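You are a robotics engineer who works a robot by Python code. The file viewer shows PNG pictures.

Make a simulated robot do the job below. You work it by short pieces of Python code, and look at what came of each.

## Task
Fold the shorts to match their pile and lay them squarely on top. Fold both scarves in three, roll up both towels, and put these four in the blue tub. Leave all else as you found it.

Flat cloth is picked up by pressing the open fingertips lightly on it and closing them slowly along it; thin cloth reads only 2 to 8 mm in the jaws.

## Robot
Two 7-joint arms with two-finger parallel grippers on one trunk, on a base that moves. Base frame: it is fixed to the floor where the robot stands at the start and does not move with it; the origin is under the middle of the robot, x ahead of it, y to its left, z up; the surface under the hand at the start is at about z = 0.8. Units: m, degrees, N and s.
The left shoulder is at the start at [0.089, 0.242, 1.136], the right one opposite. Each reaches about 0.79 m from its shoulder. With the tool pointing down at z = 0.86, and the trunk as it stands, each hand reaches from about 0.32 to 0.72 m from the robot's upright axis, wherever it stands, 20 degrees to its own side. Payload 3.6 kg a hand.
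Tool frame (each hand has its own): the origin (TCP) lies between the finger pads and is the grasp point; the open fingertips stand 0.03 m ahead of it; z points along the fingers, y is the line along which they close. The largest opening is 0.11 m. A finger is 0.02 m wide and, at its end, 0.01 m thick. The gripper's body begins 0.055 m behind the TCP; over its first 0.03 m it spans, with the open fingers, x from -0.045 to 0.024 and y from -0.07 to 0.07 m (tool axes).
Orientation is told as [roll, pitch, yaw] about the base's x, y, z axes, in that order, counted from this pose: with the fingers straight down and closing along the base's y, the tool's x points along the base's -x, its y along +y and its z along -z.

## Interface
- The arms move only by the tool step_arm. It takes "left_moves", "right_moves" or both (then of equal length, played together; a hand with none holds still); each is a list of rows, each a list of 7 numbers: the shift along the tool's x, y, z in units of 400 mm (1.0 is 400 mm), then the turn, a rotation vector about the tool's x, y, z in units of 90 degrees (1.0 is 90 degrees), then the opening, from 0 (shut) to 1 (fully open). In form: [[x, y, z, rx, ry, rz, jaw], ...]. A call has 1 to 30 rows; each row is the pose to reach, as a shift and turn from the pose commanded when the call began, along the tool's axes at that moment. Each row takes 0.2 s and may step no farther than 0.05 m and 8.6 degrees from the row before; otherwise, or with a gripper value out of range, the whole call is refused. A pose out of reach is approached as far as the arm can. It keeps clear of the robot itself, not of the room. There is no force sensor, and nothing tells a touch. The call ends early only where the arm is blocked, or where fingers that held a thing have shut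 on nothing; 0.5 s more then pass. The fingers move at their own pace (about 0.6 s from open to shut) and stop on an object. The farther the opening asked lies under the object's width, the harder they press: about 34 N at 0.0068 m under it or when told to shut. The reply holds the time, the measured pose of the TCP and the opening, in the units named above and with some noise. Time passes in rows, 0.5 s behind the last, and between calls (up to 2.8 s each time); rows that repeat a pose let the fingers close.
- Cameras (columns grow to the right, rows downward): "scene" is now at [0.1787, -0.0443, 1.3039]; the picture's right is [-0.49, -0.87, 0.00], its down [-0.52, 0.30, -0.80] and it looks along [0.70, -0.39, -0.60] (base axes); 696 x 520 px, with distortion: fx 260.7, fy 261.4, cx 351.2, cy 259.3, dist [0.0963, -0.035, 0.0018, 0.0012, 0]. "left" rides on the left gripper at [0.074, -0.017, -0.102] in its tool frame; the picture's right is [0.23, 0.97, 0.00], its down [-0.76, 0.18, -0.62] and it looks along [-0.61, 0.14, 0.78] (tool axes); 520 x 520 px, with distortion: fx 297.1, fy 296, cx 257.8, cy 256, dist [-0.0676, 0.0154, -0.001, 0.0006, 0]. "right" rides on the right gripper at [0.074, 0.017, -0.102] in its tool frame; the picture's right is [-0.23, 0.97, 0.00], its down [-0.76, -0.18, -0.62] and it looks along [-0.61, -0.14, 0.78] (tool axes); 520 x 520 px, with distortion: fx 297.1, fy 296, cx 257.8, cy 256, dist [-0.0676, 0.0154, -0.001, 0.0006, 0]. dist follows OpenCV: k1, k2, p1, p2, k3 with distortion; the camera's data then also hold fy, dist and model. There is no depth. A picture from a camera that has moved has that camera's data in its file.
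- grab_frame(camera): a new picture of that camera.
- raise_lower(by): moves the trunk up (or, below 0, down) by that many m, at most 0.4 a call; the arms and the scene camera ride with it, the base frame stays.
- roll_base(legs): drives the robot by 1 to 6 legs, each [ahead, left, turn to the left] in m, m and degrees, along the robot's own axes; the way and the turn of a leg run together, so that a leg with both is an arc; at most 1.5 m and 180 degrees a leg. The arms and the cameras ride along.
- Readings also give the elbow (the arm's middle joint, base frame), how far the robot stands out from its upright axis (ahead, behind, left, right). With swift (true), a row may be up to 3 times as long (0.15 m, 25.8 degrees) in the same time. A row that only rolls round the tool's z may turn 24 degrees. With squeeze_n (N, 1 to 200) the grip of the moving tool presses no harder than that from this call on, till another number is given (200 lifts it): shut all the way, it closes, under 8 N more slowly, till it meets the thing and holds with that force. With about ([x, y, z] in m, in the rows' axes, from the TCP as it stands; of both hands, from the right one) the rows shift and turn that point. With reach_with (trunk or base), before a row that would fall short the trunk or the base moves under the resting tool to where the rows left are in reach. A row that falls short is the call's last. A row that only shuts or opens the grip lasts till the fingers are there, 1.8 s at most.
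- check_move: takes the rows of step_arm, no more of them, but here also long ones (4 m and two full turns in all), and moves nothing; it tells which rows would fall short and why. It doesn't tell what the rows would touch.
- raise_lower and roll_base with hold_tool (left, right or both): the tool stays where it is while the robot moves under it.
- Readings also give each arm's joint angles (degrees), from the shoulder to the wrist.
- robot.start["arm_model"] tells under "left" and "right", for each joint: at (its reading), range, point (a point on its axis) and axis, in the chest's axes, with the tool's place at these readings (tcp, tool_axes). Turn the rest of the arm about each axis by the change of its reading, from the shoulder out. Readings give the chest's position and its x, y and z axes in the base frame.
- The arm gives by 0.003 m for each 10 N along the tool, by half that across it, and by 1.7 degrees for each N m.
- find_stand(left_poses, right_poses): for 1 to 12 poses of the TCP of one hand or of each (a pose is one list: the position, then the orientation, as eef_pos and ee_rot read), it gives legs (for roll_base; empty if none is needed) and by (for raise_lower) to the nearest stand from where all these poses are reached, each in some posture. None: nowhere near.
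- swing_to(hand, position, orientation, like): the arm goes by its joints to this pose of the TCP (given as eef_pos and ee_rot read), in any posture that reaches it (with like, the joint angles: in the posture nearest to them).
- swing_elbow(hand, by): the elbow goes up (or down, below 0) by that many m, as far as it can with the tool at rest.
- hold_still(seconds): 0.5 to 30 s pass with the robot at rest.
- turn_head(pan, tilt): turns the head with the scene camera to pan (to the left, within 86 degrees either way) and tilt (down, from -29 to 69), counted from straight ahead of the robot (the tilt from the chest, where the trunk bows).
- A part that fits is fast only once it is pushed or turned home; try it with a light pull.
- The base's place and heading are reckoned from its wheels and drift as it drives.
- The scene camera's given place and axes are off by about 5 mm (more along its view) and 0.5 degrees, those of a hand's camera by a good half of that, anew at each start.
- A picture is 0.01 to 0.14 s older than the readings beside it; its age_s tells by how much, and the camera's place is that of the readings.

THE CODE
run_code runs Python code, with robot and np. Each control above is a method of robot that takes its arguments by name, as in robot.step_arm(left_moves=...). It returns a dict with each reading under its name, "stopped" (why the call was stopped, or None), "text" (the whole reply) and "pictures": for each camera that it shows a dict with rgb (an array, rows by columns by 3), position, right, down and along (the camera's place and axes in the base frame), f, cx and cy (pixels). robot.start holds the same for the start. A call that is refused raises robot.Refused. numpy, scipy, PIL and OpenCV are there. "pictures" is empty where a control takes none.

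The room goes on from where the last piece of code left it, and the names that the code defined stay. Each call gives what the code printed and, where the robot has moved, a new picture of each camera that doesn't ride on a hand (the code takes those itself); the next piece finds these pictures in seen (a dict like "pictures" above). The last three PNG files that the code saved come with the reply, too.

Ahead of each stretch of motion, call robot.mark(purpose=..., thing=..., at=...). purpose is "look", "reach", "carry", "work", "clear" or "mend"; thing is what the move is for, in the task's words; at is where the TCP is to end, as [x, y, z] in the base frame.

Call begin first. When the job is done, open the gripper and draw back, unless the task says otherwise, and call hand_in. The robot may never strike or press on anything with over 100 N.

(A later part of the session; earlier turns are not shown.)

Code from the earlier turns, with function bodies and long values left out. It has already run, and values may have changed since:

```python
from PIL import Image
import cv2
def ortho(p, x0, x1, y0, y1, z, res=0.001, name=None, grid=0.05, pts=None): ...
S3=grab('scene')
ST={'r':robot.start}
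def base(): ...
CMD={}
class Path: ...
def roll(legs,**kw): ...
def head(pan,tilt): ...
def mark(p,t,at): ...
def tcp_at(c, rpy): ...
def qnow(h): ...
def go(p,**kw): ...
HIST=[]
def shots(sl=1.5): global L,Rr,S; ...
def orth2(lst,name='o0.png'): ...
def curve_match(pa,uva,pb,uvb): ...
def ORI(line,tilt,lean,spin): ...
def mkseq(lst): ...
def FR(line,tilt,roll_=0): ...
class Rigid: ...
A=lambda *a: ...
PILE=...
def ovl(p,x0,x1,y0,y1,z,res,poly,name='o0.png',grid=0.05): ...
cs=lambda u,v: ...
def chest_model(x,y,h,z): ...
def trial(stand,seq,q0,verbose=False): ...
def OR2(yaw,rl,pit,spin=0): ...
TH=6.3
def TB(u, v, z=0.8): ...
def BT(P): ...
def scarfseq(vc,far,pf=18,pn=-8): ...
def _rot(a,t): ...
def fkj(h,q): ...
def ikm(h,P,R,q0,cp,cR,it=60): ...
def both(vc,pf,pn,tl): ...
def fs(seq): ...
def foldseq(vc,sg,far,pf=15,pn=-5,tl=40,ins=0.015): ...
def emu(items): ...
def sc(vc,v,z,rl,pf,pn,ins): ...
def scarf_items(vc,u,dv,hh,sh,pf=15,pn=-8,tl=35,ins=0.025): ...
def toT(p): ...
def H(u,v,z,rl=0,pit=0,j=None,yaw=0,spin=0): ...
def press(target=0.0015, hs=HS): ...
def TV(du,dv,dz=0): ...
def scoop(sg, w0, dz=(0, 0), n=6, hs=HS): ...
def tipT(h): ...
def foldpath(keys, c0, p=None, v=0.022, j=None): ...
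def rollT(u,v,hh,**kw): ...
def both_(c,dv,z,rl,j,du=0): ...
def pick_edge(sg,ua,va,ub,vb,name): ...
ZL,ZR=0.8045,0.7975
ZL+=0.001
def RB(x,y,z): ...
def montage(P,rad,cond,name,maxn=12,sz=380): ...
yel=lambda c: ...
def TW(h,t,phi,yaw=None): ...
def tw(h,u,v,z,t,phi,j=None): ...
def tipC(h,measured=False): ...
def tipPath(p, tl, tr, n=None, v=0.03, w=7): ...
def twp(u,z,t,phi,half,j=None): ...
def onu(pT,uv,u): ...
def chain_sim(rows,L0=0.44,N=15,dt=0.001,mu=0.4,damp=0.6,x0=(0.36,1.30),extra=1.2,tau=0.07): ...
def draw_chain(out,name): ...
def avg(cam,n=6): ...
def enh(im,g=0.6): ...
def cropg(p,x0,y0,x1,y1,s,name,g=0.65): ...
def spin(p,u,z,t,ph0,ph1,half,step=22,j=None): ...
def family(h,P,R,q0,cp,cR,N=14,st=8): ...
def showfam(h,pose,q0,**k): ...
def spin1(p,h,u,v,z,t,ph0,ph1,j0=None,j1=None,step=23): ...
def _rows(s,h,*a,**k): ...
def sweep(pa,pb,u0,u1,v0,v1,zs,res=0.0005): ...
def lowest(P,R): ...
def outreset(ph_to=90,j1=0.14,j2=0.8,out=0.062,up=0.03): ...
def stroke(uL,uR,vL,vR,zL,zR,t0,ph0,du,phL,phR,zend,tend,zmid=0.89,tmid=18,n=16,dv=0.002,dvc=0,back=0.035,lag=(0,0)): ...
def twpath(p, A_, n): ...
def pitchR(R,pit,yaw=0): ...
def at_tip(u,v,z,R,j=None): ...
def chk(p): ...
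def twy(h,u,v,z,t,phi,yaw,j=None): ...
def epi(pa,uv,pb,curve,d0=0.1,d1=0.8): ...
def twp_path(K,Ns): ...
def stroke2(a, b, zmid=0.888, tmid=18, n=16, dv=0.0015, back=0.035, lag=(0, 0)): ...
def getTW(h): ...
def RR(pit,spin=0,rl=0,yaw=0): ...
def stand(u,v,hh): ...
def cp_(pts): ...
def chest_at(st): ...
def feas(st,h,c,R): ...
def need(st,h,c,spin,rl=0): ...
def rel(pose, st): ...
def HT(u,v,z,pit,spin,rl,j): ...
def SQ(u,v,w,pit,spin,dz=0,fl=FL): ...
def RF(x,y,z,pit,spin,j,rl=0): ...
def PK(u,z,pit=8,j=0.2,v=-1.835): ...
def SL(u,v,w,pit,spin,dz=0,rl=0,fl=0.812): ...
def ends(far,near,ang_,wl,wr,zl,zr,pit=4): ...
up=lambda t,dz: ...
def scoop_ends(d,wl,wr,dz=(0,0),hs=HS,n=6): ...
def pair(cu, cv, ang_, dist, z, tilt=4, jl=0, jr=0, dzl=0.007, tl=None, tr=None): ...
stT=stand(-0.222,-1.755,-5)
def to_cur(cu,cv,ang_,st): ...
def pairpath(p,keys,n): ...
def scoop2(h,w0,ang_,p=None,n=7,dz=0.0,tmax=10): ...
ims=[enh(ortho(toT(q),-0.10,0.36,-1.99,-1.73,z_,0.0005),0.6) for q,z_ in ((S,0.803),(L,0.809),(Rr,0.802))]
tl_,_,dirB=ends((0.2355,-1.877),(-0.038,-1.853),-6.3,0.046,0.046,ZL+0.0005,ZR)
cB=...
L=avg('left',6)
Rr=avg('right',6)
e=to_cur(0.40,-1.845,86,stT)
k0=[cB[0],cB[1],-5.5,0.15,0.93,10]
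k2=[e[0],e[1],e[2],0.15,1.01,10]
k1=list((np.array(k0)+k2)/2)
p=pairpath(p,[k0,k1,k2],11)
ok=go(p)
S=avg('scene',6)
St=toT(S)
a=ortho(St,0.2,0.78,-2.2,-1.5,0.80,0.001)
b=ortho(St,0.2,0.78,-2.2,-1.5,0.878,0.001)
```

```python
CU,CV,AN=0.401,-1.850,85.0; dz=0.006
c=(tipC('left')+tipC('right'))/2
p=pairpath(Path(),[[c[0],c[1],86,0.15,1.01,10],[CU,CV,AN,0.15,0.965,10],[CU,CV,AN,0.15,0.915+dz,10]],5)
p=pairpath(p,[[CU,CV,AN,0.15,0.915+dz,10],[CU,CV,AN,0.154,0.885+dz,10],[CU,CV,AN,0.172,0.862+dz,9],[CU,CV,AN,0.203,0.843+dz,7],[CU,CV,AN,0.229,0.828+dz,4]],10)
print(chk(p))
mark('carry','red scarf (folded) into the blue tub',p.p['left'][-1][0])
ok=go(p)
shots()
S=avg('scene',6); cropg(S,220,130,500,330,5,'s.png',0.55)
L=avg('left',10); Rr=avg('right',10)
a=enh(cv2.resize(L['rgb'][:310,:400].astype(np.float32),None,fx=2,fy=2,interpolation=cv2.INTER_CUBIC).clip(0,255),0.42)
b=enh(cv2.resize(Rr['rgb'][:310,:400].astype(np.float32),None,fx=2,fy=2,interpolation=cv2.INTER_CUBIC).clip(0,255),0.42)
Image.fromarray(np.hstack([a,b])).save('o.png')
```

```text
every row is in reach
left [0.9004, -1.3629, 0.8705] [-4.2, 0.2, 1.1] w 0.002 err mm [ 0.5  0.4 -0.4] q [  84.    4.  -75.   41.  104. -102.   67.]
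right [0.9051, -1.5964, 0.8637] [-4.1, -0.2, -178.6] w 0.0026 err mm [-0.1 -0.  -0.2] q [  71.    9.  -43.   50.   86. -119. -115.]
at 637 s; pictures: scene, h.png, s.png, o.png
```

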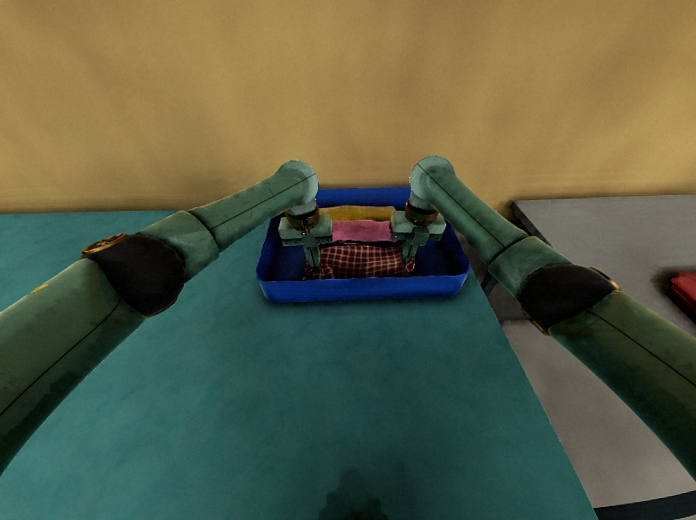

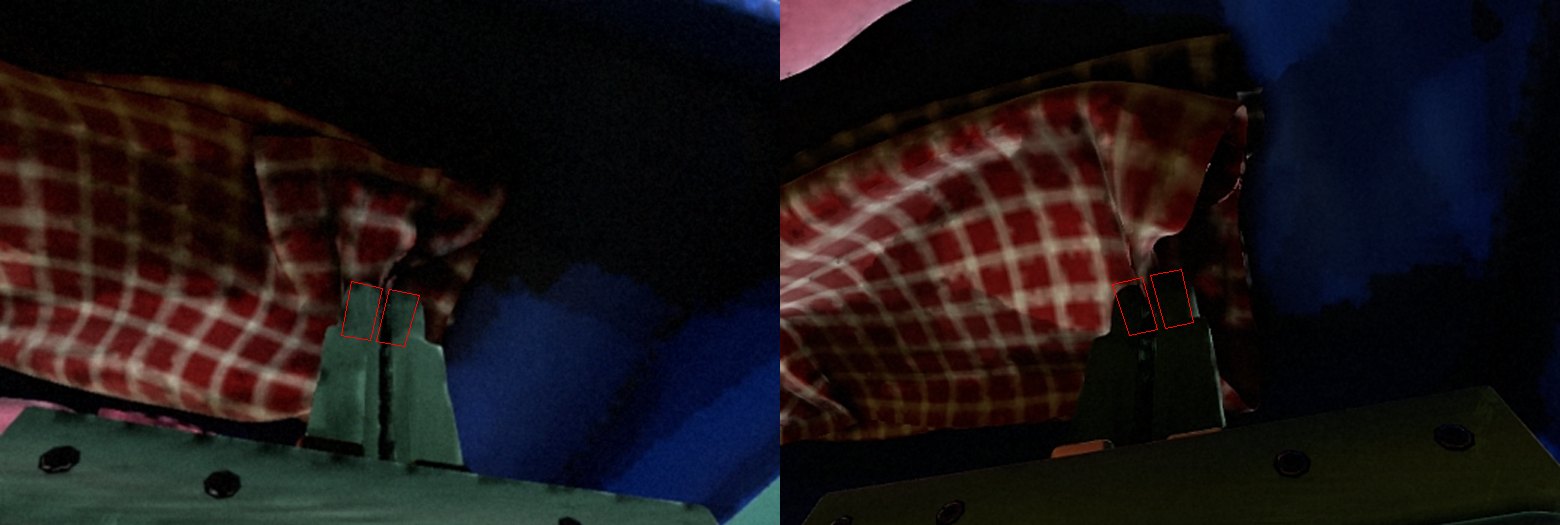

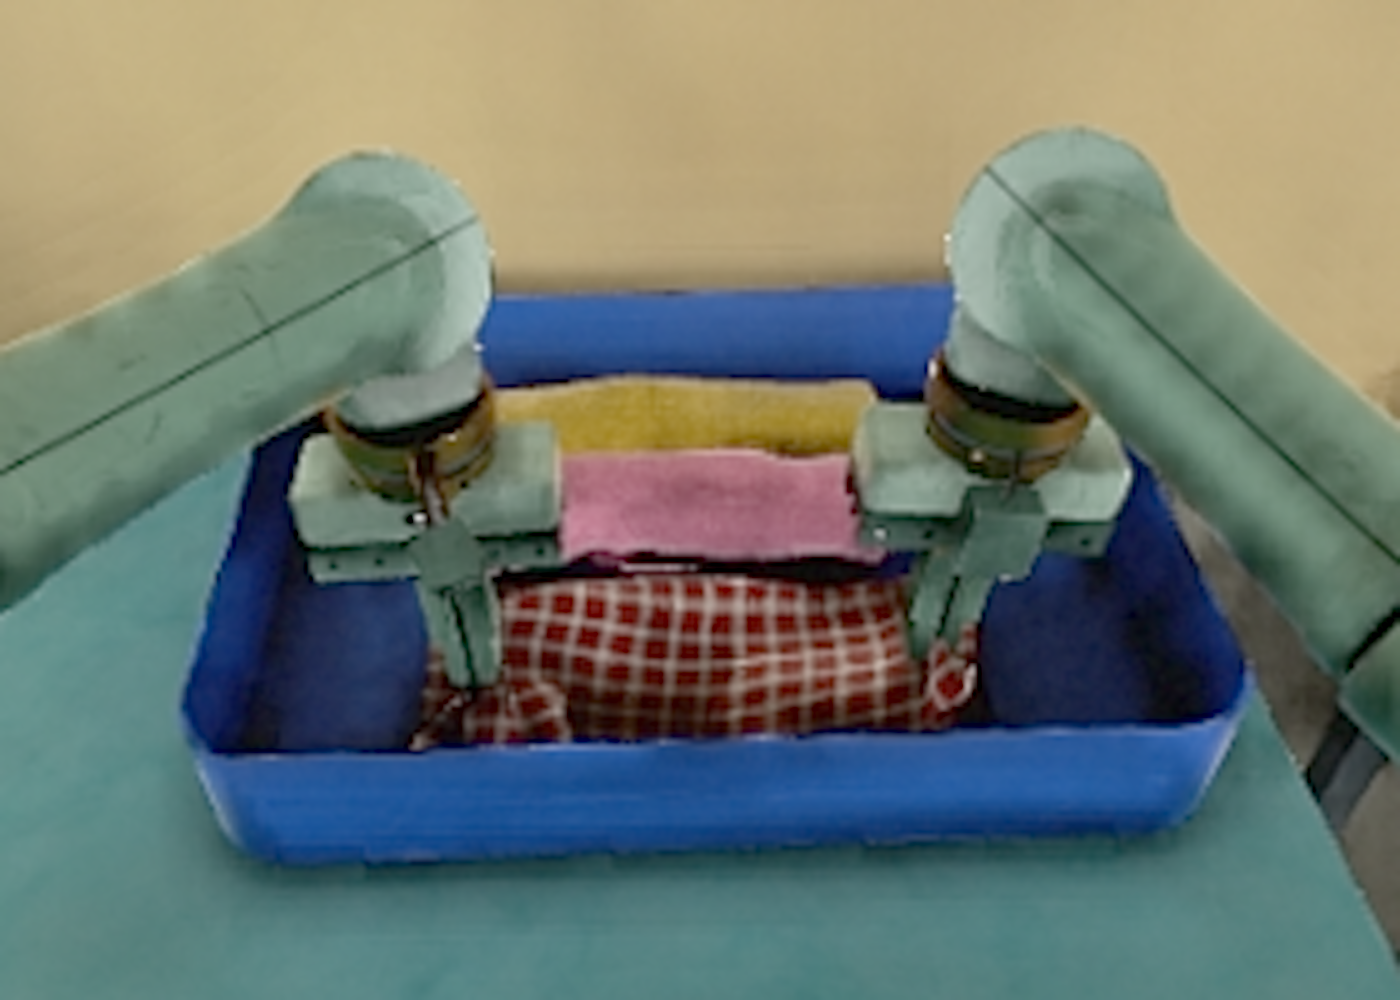

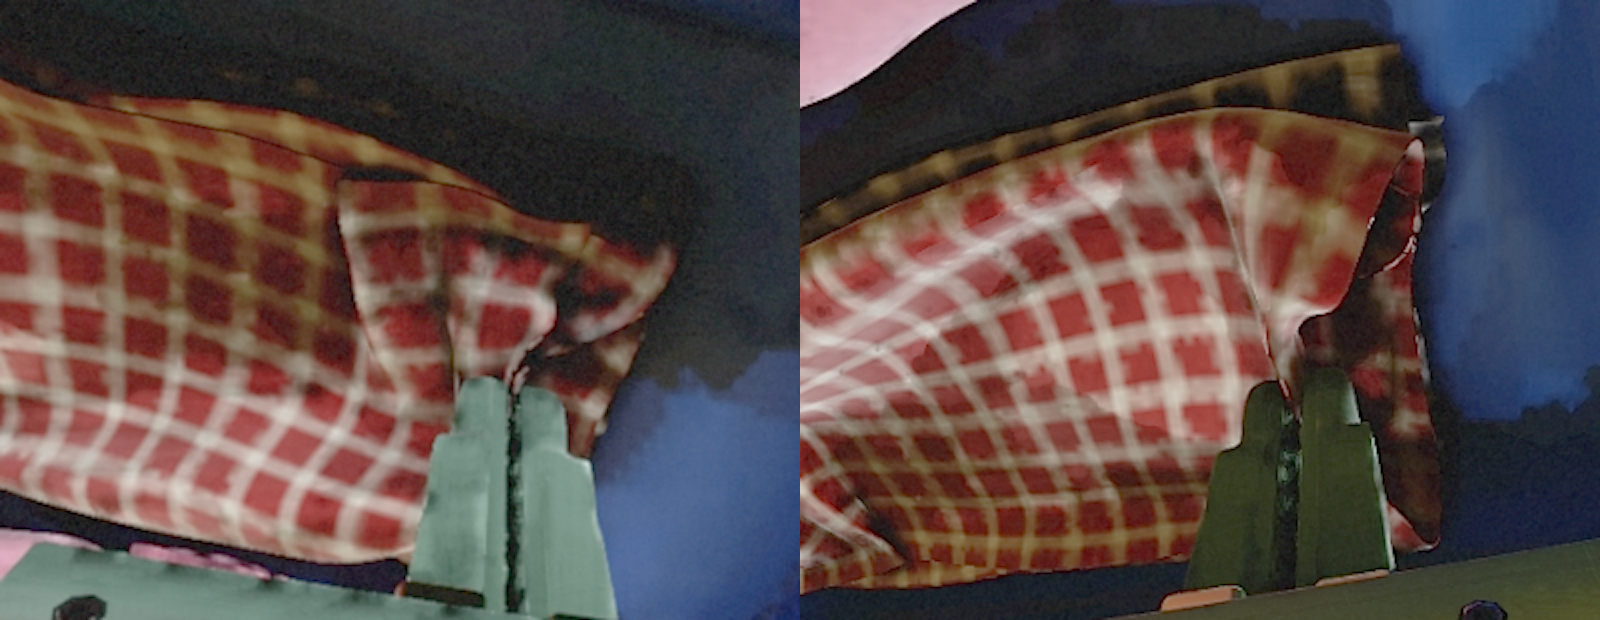

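```python
dz=0.005
p=Path().to(**pair(CU,CV,AN,0.245,0.817+dz,2),n=3)
p.to(**pair(CU,CV,AN,0.269,0.815+dz,0,0.24,0.24),n=3)
p.to(**pair(CU,CV,AN,0.35,0.814+dz,0,0.24,0.24),n=5)
p.to(**pair(CU,CV,AN,0.358,0.838,0,0.24,0.24),n=2).to(**pair(CU,CV,AN,0.33,0.905,0,0.3,0.3),n=2)
print(chk(p))
mark('clear','red scarf (folded)',p.p['left'][-1][0])
ok=go(p)
shots()
S=avg('scene',6); cropg(S,220,130,500,330,5,'s.png',0.5)
L=avg('left',10); Rr=avg('right',10)
a=ortho(toT(L),0.28,0.54,-1.92,-1.62,0.817,0.0004); b=ortho(toT(Rr),0.28,0.54,-2.06,-1.76,0.811,0.0004)
Image.fromarray(np.hstack([enh(a,0.4),enh(b,0.4)])).save('o.png')
```

```text
every row is in reach
left [0.8992, -1.3141, 0.942] [0.0, 0.0, 1.3] w 0.0329 err mm [ 0.4  0.8 -0. ] q [  90.   12.  -76.   52.  114. -114.   76.]
right [0.9068, -1.6452, 0.9352] [0.0, -0.1, -178.8] w 0.0333 err mm [ 0.5 -0.4  0.2] q [  76.   15.  -42.   57.   98. -136. -104.]
at 641 s; pictures: scene, h.png, s.png, o.png
```

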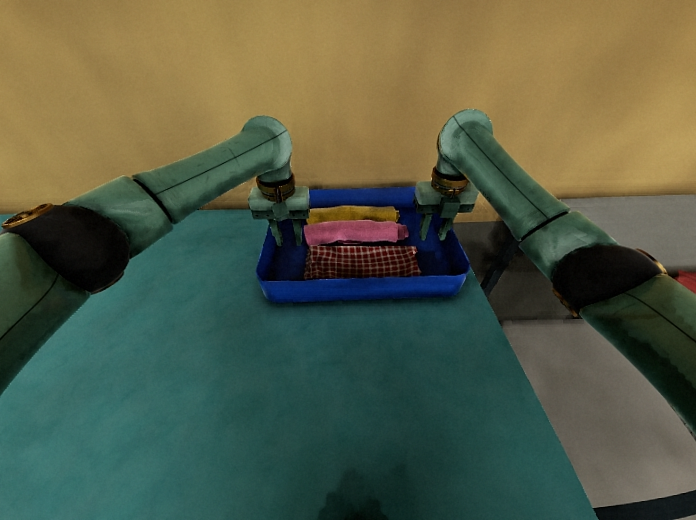

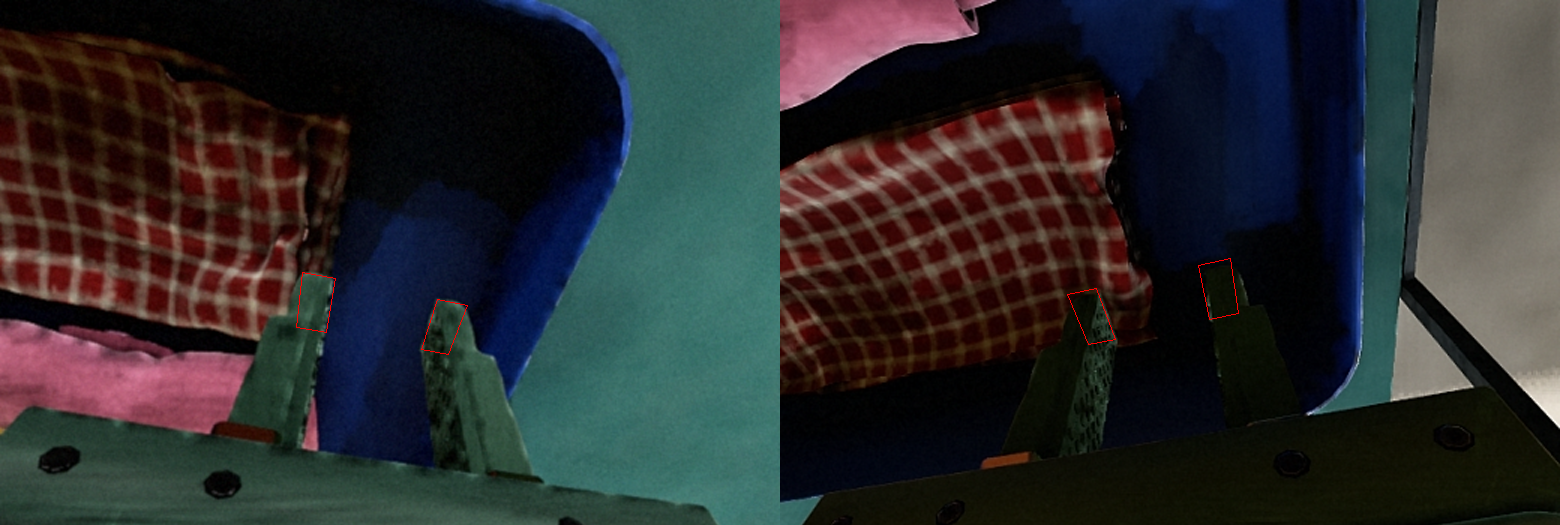

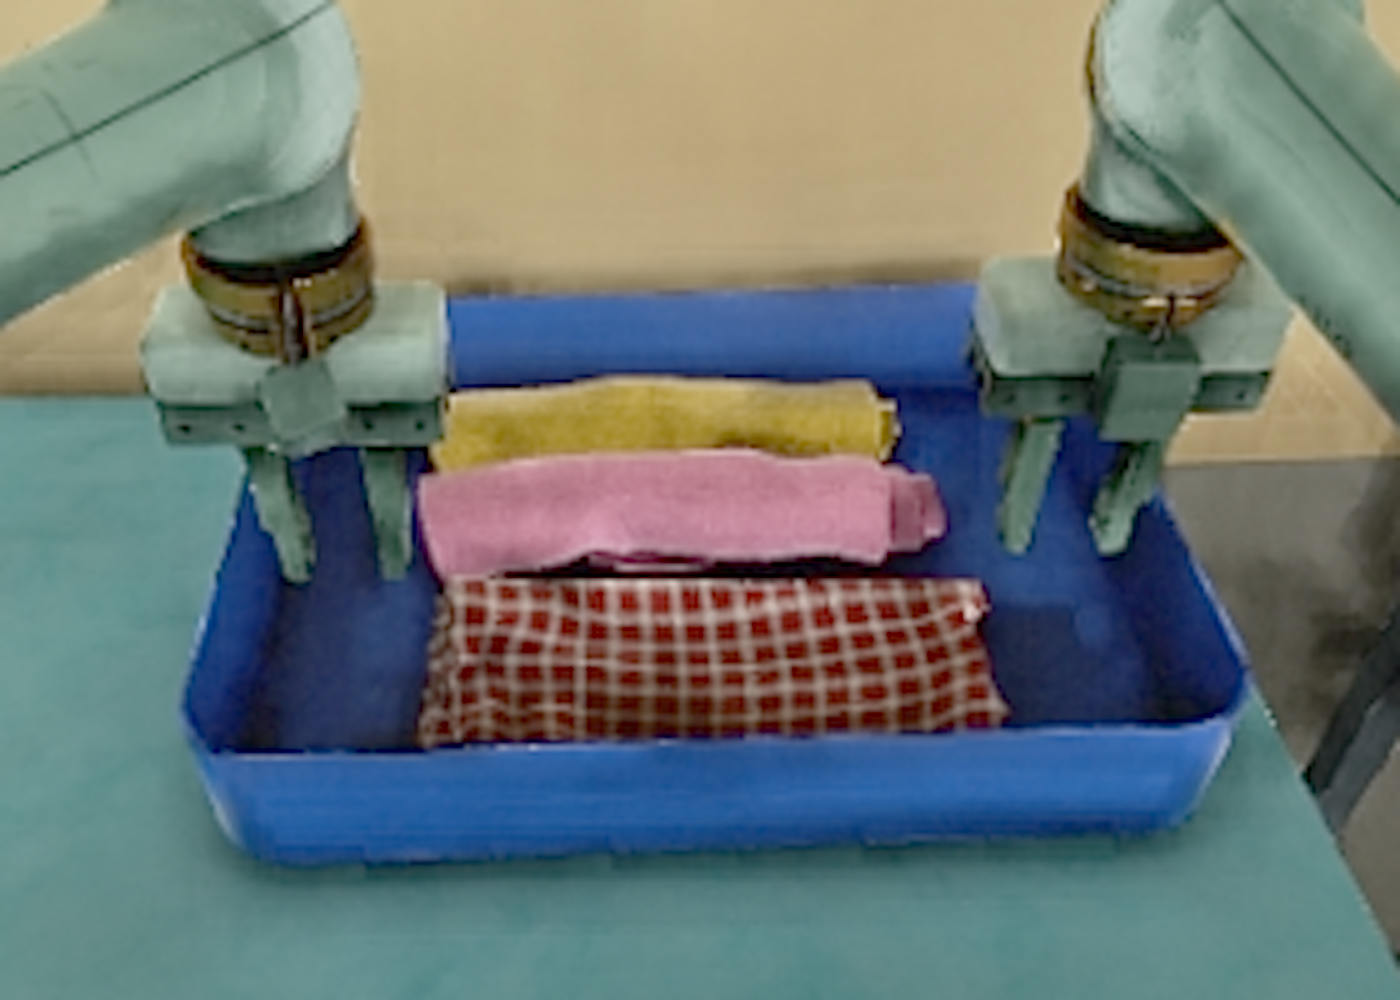

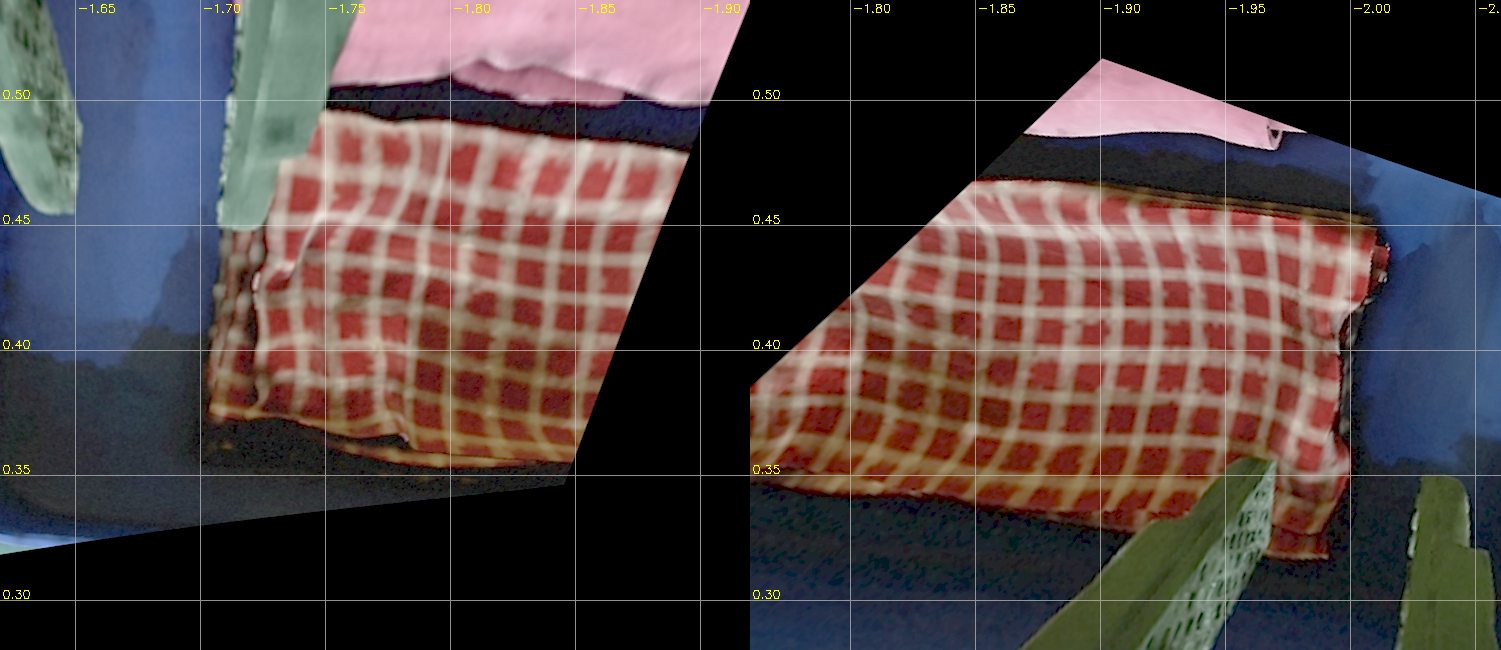

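```python
t=pair(0.33,-1.83,AN,0.40,1.04,0,1,1)
mark('clear','blue tub with scarves and towels',t['l'][0])
p=Path().to(**t,n=5)
print(chk(p)); ok=go(p)
S=avg('scene',10); L=avg('left',10); Rr=avg('right',10)
cropg(S,240,160,480,320,6,'s.png',0.5)
a=enh(cv2.resize(L['rgb'][:330].astype(np.float32),None,fx=1.5,fy=1.5,interpolation=cv2.INTER_CUBIC).clip(0,255),0.5)
b=enh(cv2.resize(Rr['rgb'][:330].astype(np.float32),None,fx=1.5,fy=1.5,interpolation=cv2.INTER_CUBIC).clip(0,255),0.5)
Image.fromarray(np.hstack([a,b])).save('h.png')
a=ortho(toT(L),0.27,0.72,-2.12,-1.58,0.822,0.0007); b=ortho(toT(Rr),0.27,0.72,-2.12,-1.58,0.815,0.0007)
Image.fromarray(np.hstack([enh(a,0.45),enh(b,0.45)])).save('o.png')
```

```text
every row is in reach
left [0.8246, -1.2679, 1.0771] [0.1, -0.2, 1.1] w 0.1099 err mm [-0.7 -0.1  0.1] q [ 105.   30.  -80.   81.  140. -130.   98.]
right [0.834, -1.6682, 1.0694] [0.3, 0.0, -178.7] w 0.11 err mm [-0.4 -0.5 -0.6] q [  97.   36.  -69.   83.  140. -141.  -80.]
at 642 s; pictures: scene, s.png, h.png, o.png
```

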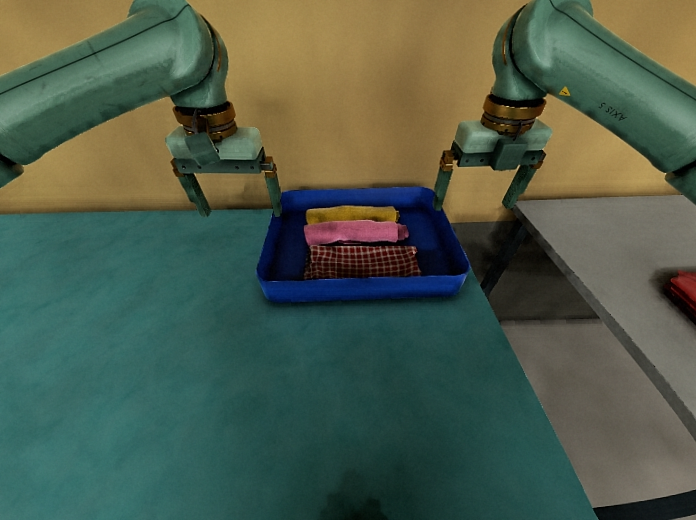

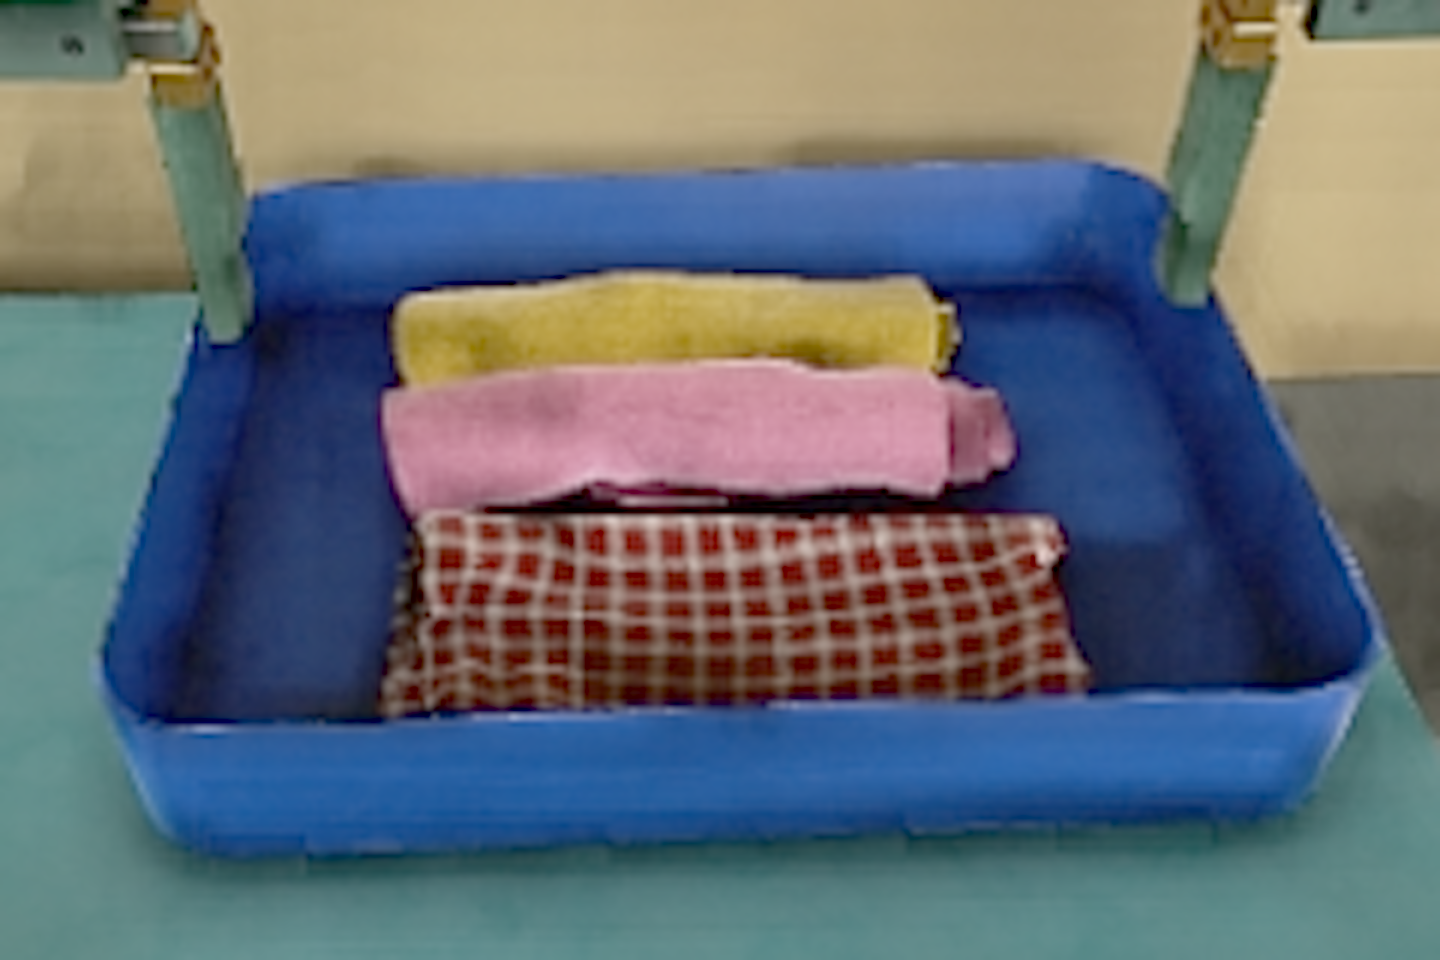

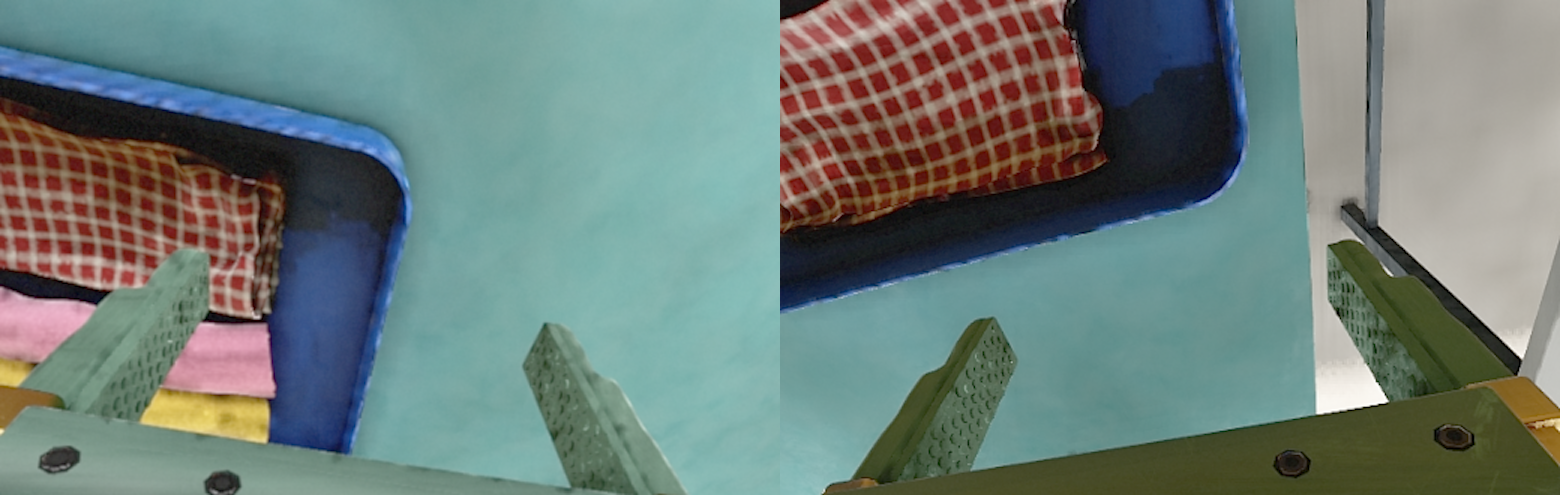

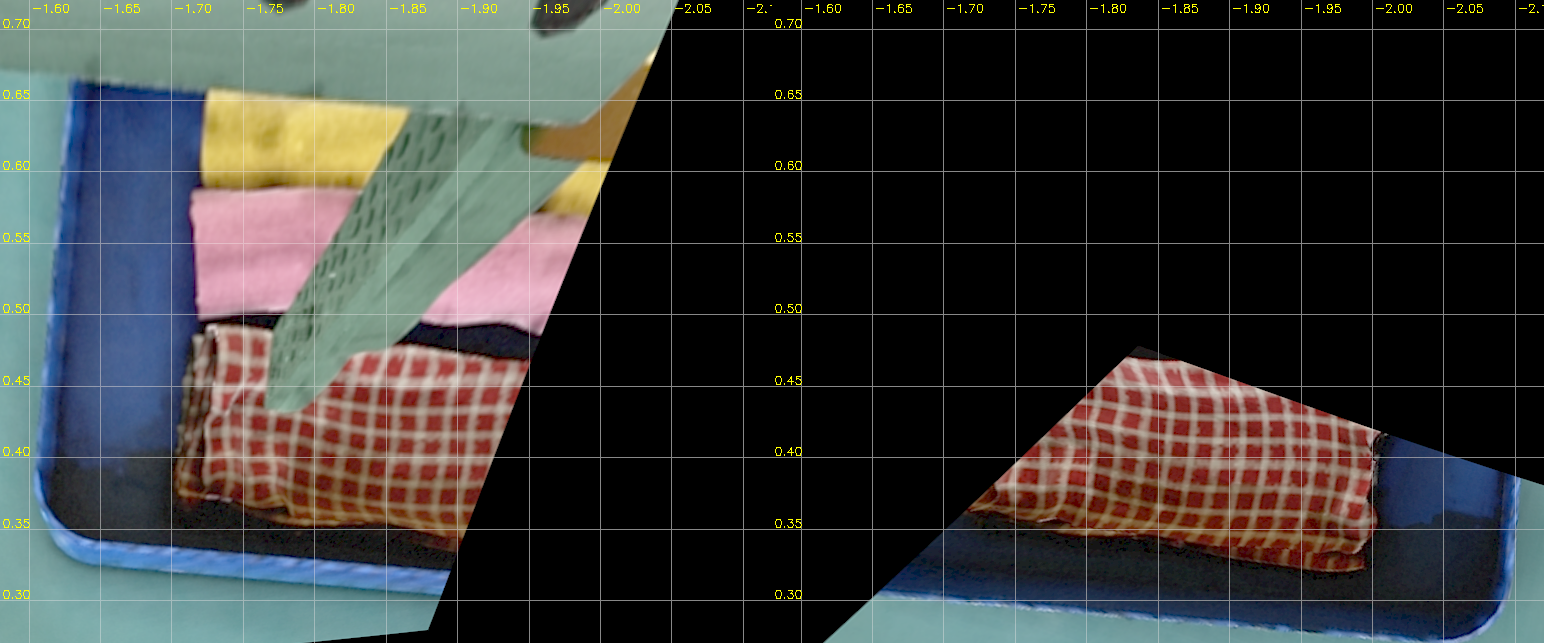

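```python
idx=[i for i,(s,l,r_) in enumerate(HIST) if toT(s)['position'][1]>-0.9]
print(idx[-5:], PILE if 'PILE' in globals() else None)
ims=[]
for q,z_ in ((S3,0.83),(HIST[74][0],0.845),(HIST[idx[-1]][0],0.845)):
    ims.append(enh(ortho(toT(q),-0.05,0.45,-0.55,0.02,z_,0.0011),0.65))
Image.fromarray(np.hstack(ims)).save('o.png')
cropg(HIST[idx[-1]][0],0,270,230,480,5,'s.png',0.6)
Image.fromarray(enh(cv2.resize(np.asarray(HIST[74][0]['rgb']).astype(np.float32),None,fx=2,fy=2,interpolation=cv2.INTER_CUBIC).clip(0,255),0.65)).save('l.png')
```

```text
[97, 98, 99, 100, 101] [[ 0.388 -0.11 ]
 [ 0.397  0.082]
 [ 0.44   0.085]
 [ 0.468  0.105]
 [ 0.471  0.18 ]
 [ 0.658  0.16 ]
 [ 0.652 -0.116]
 [ 0.388 -0.11 ]]
at 642 s; pictures: o.png, s.png, l.png
```

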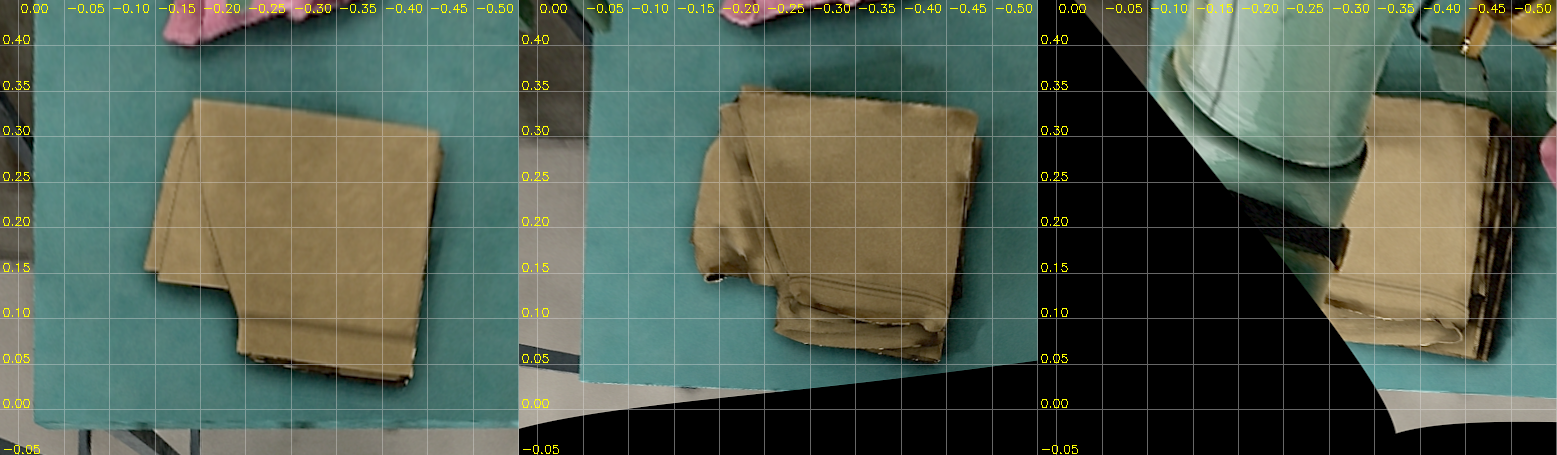

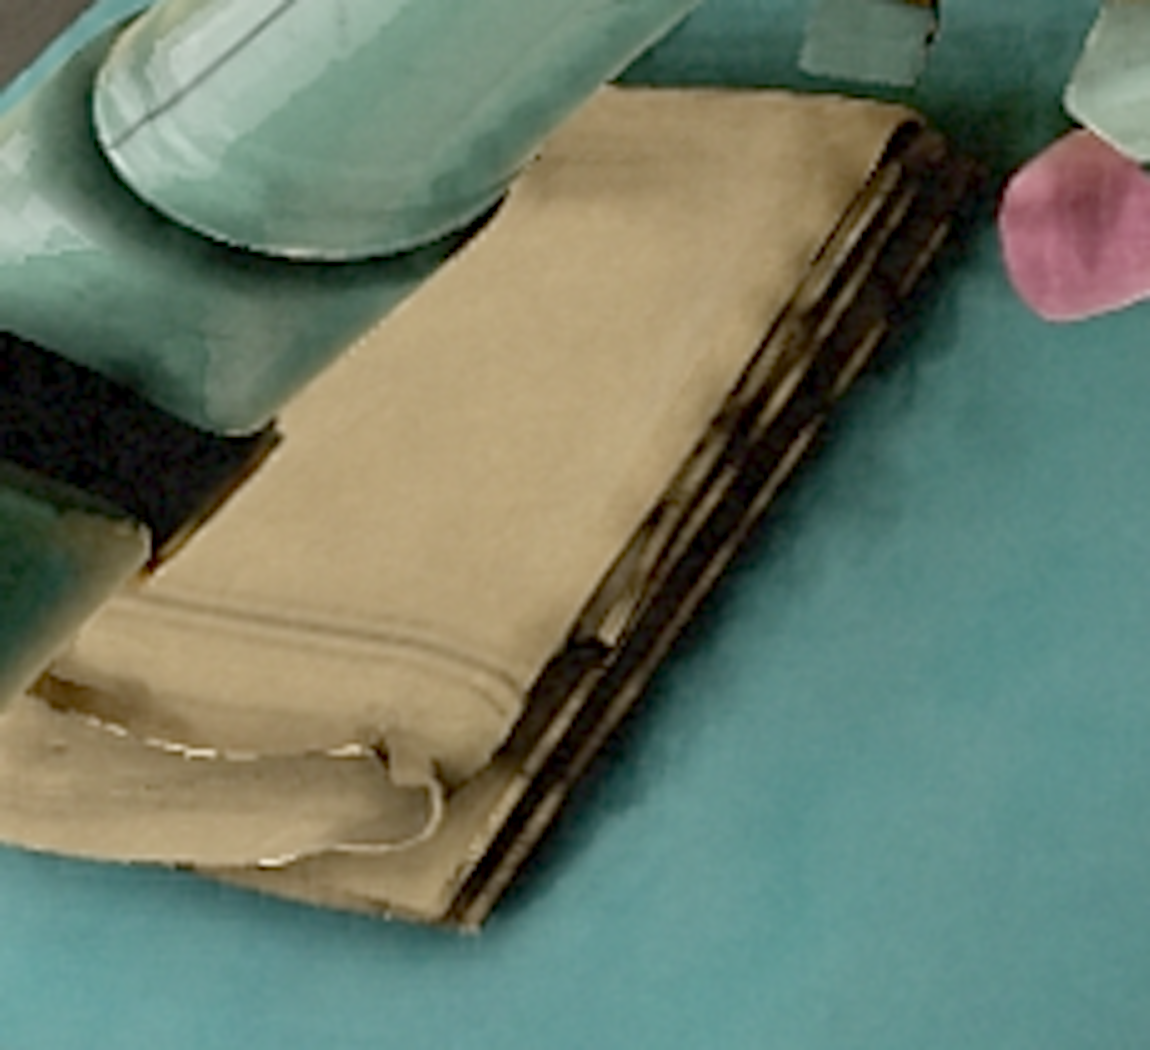

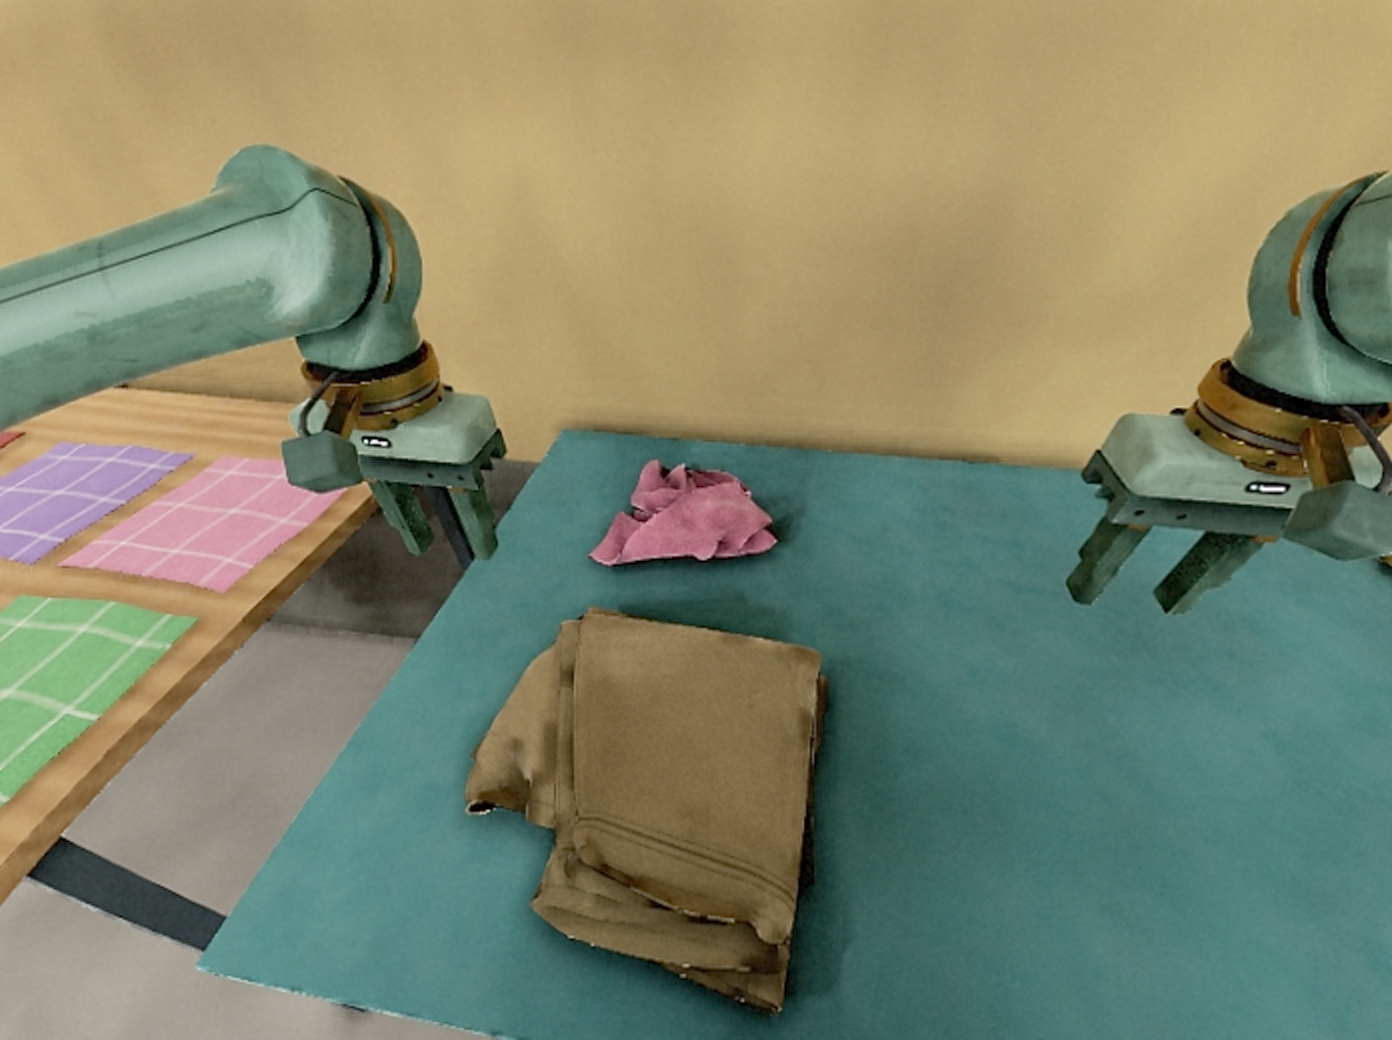

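Request:
hand_in()

```text
Handed in.
```

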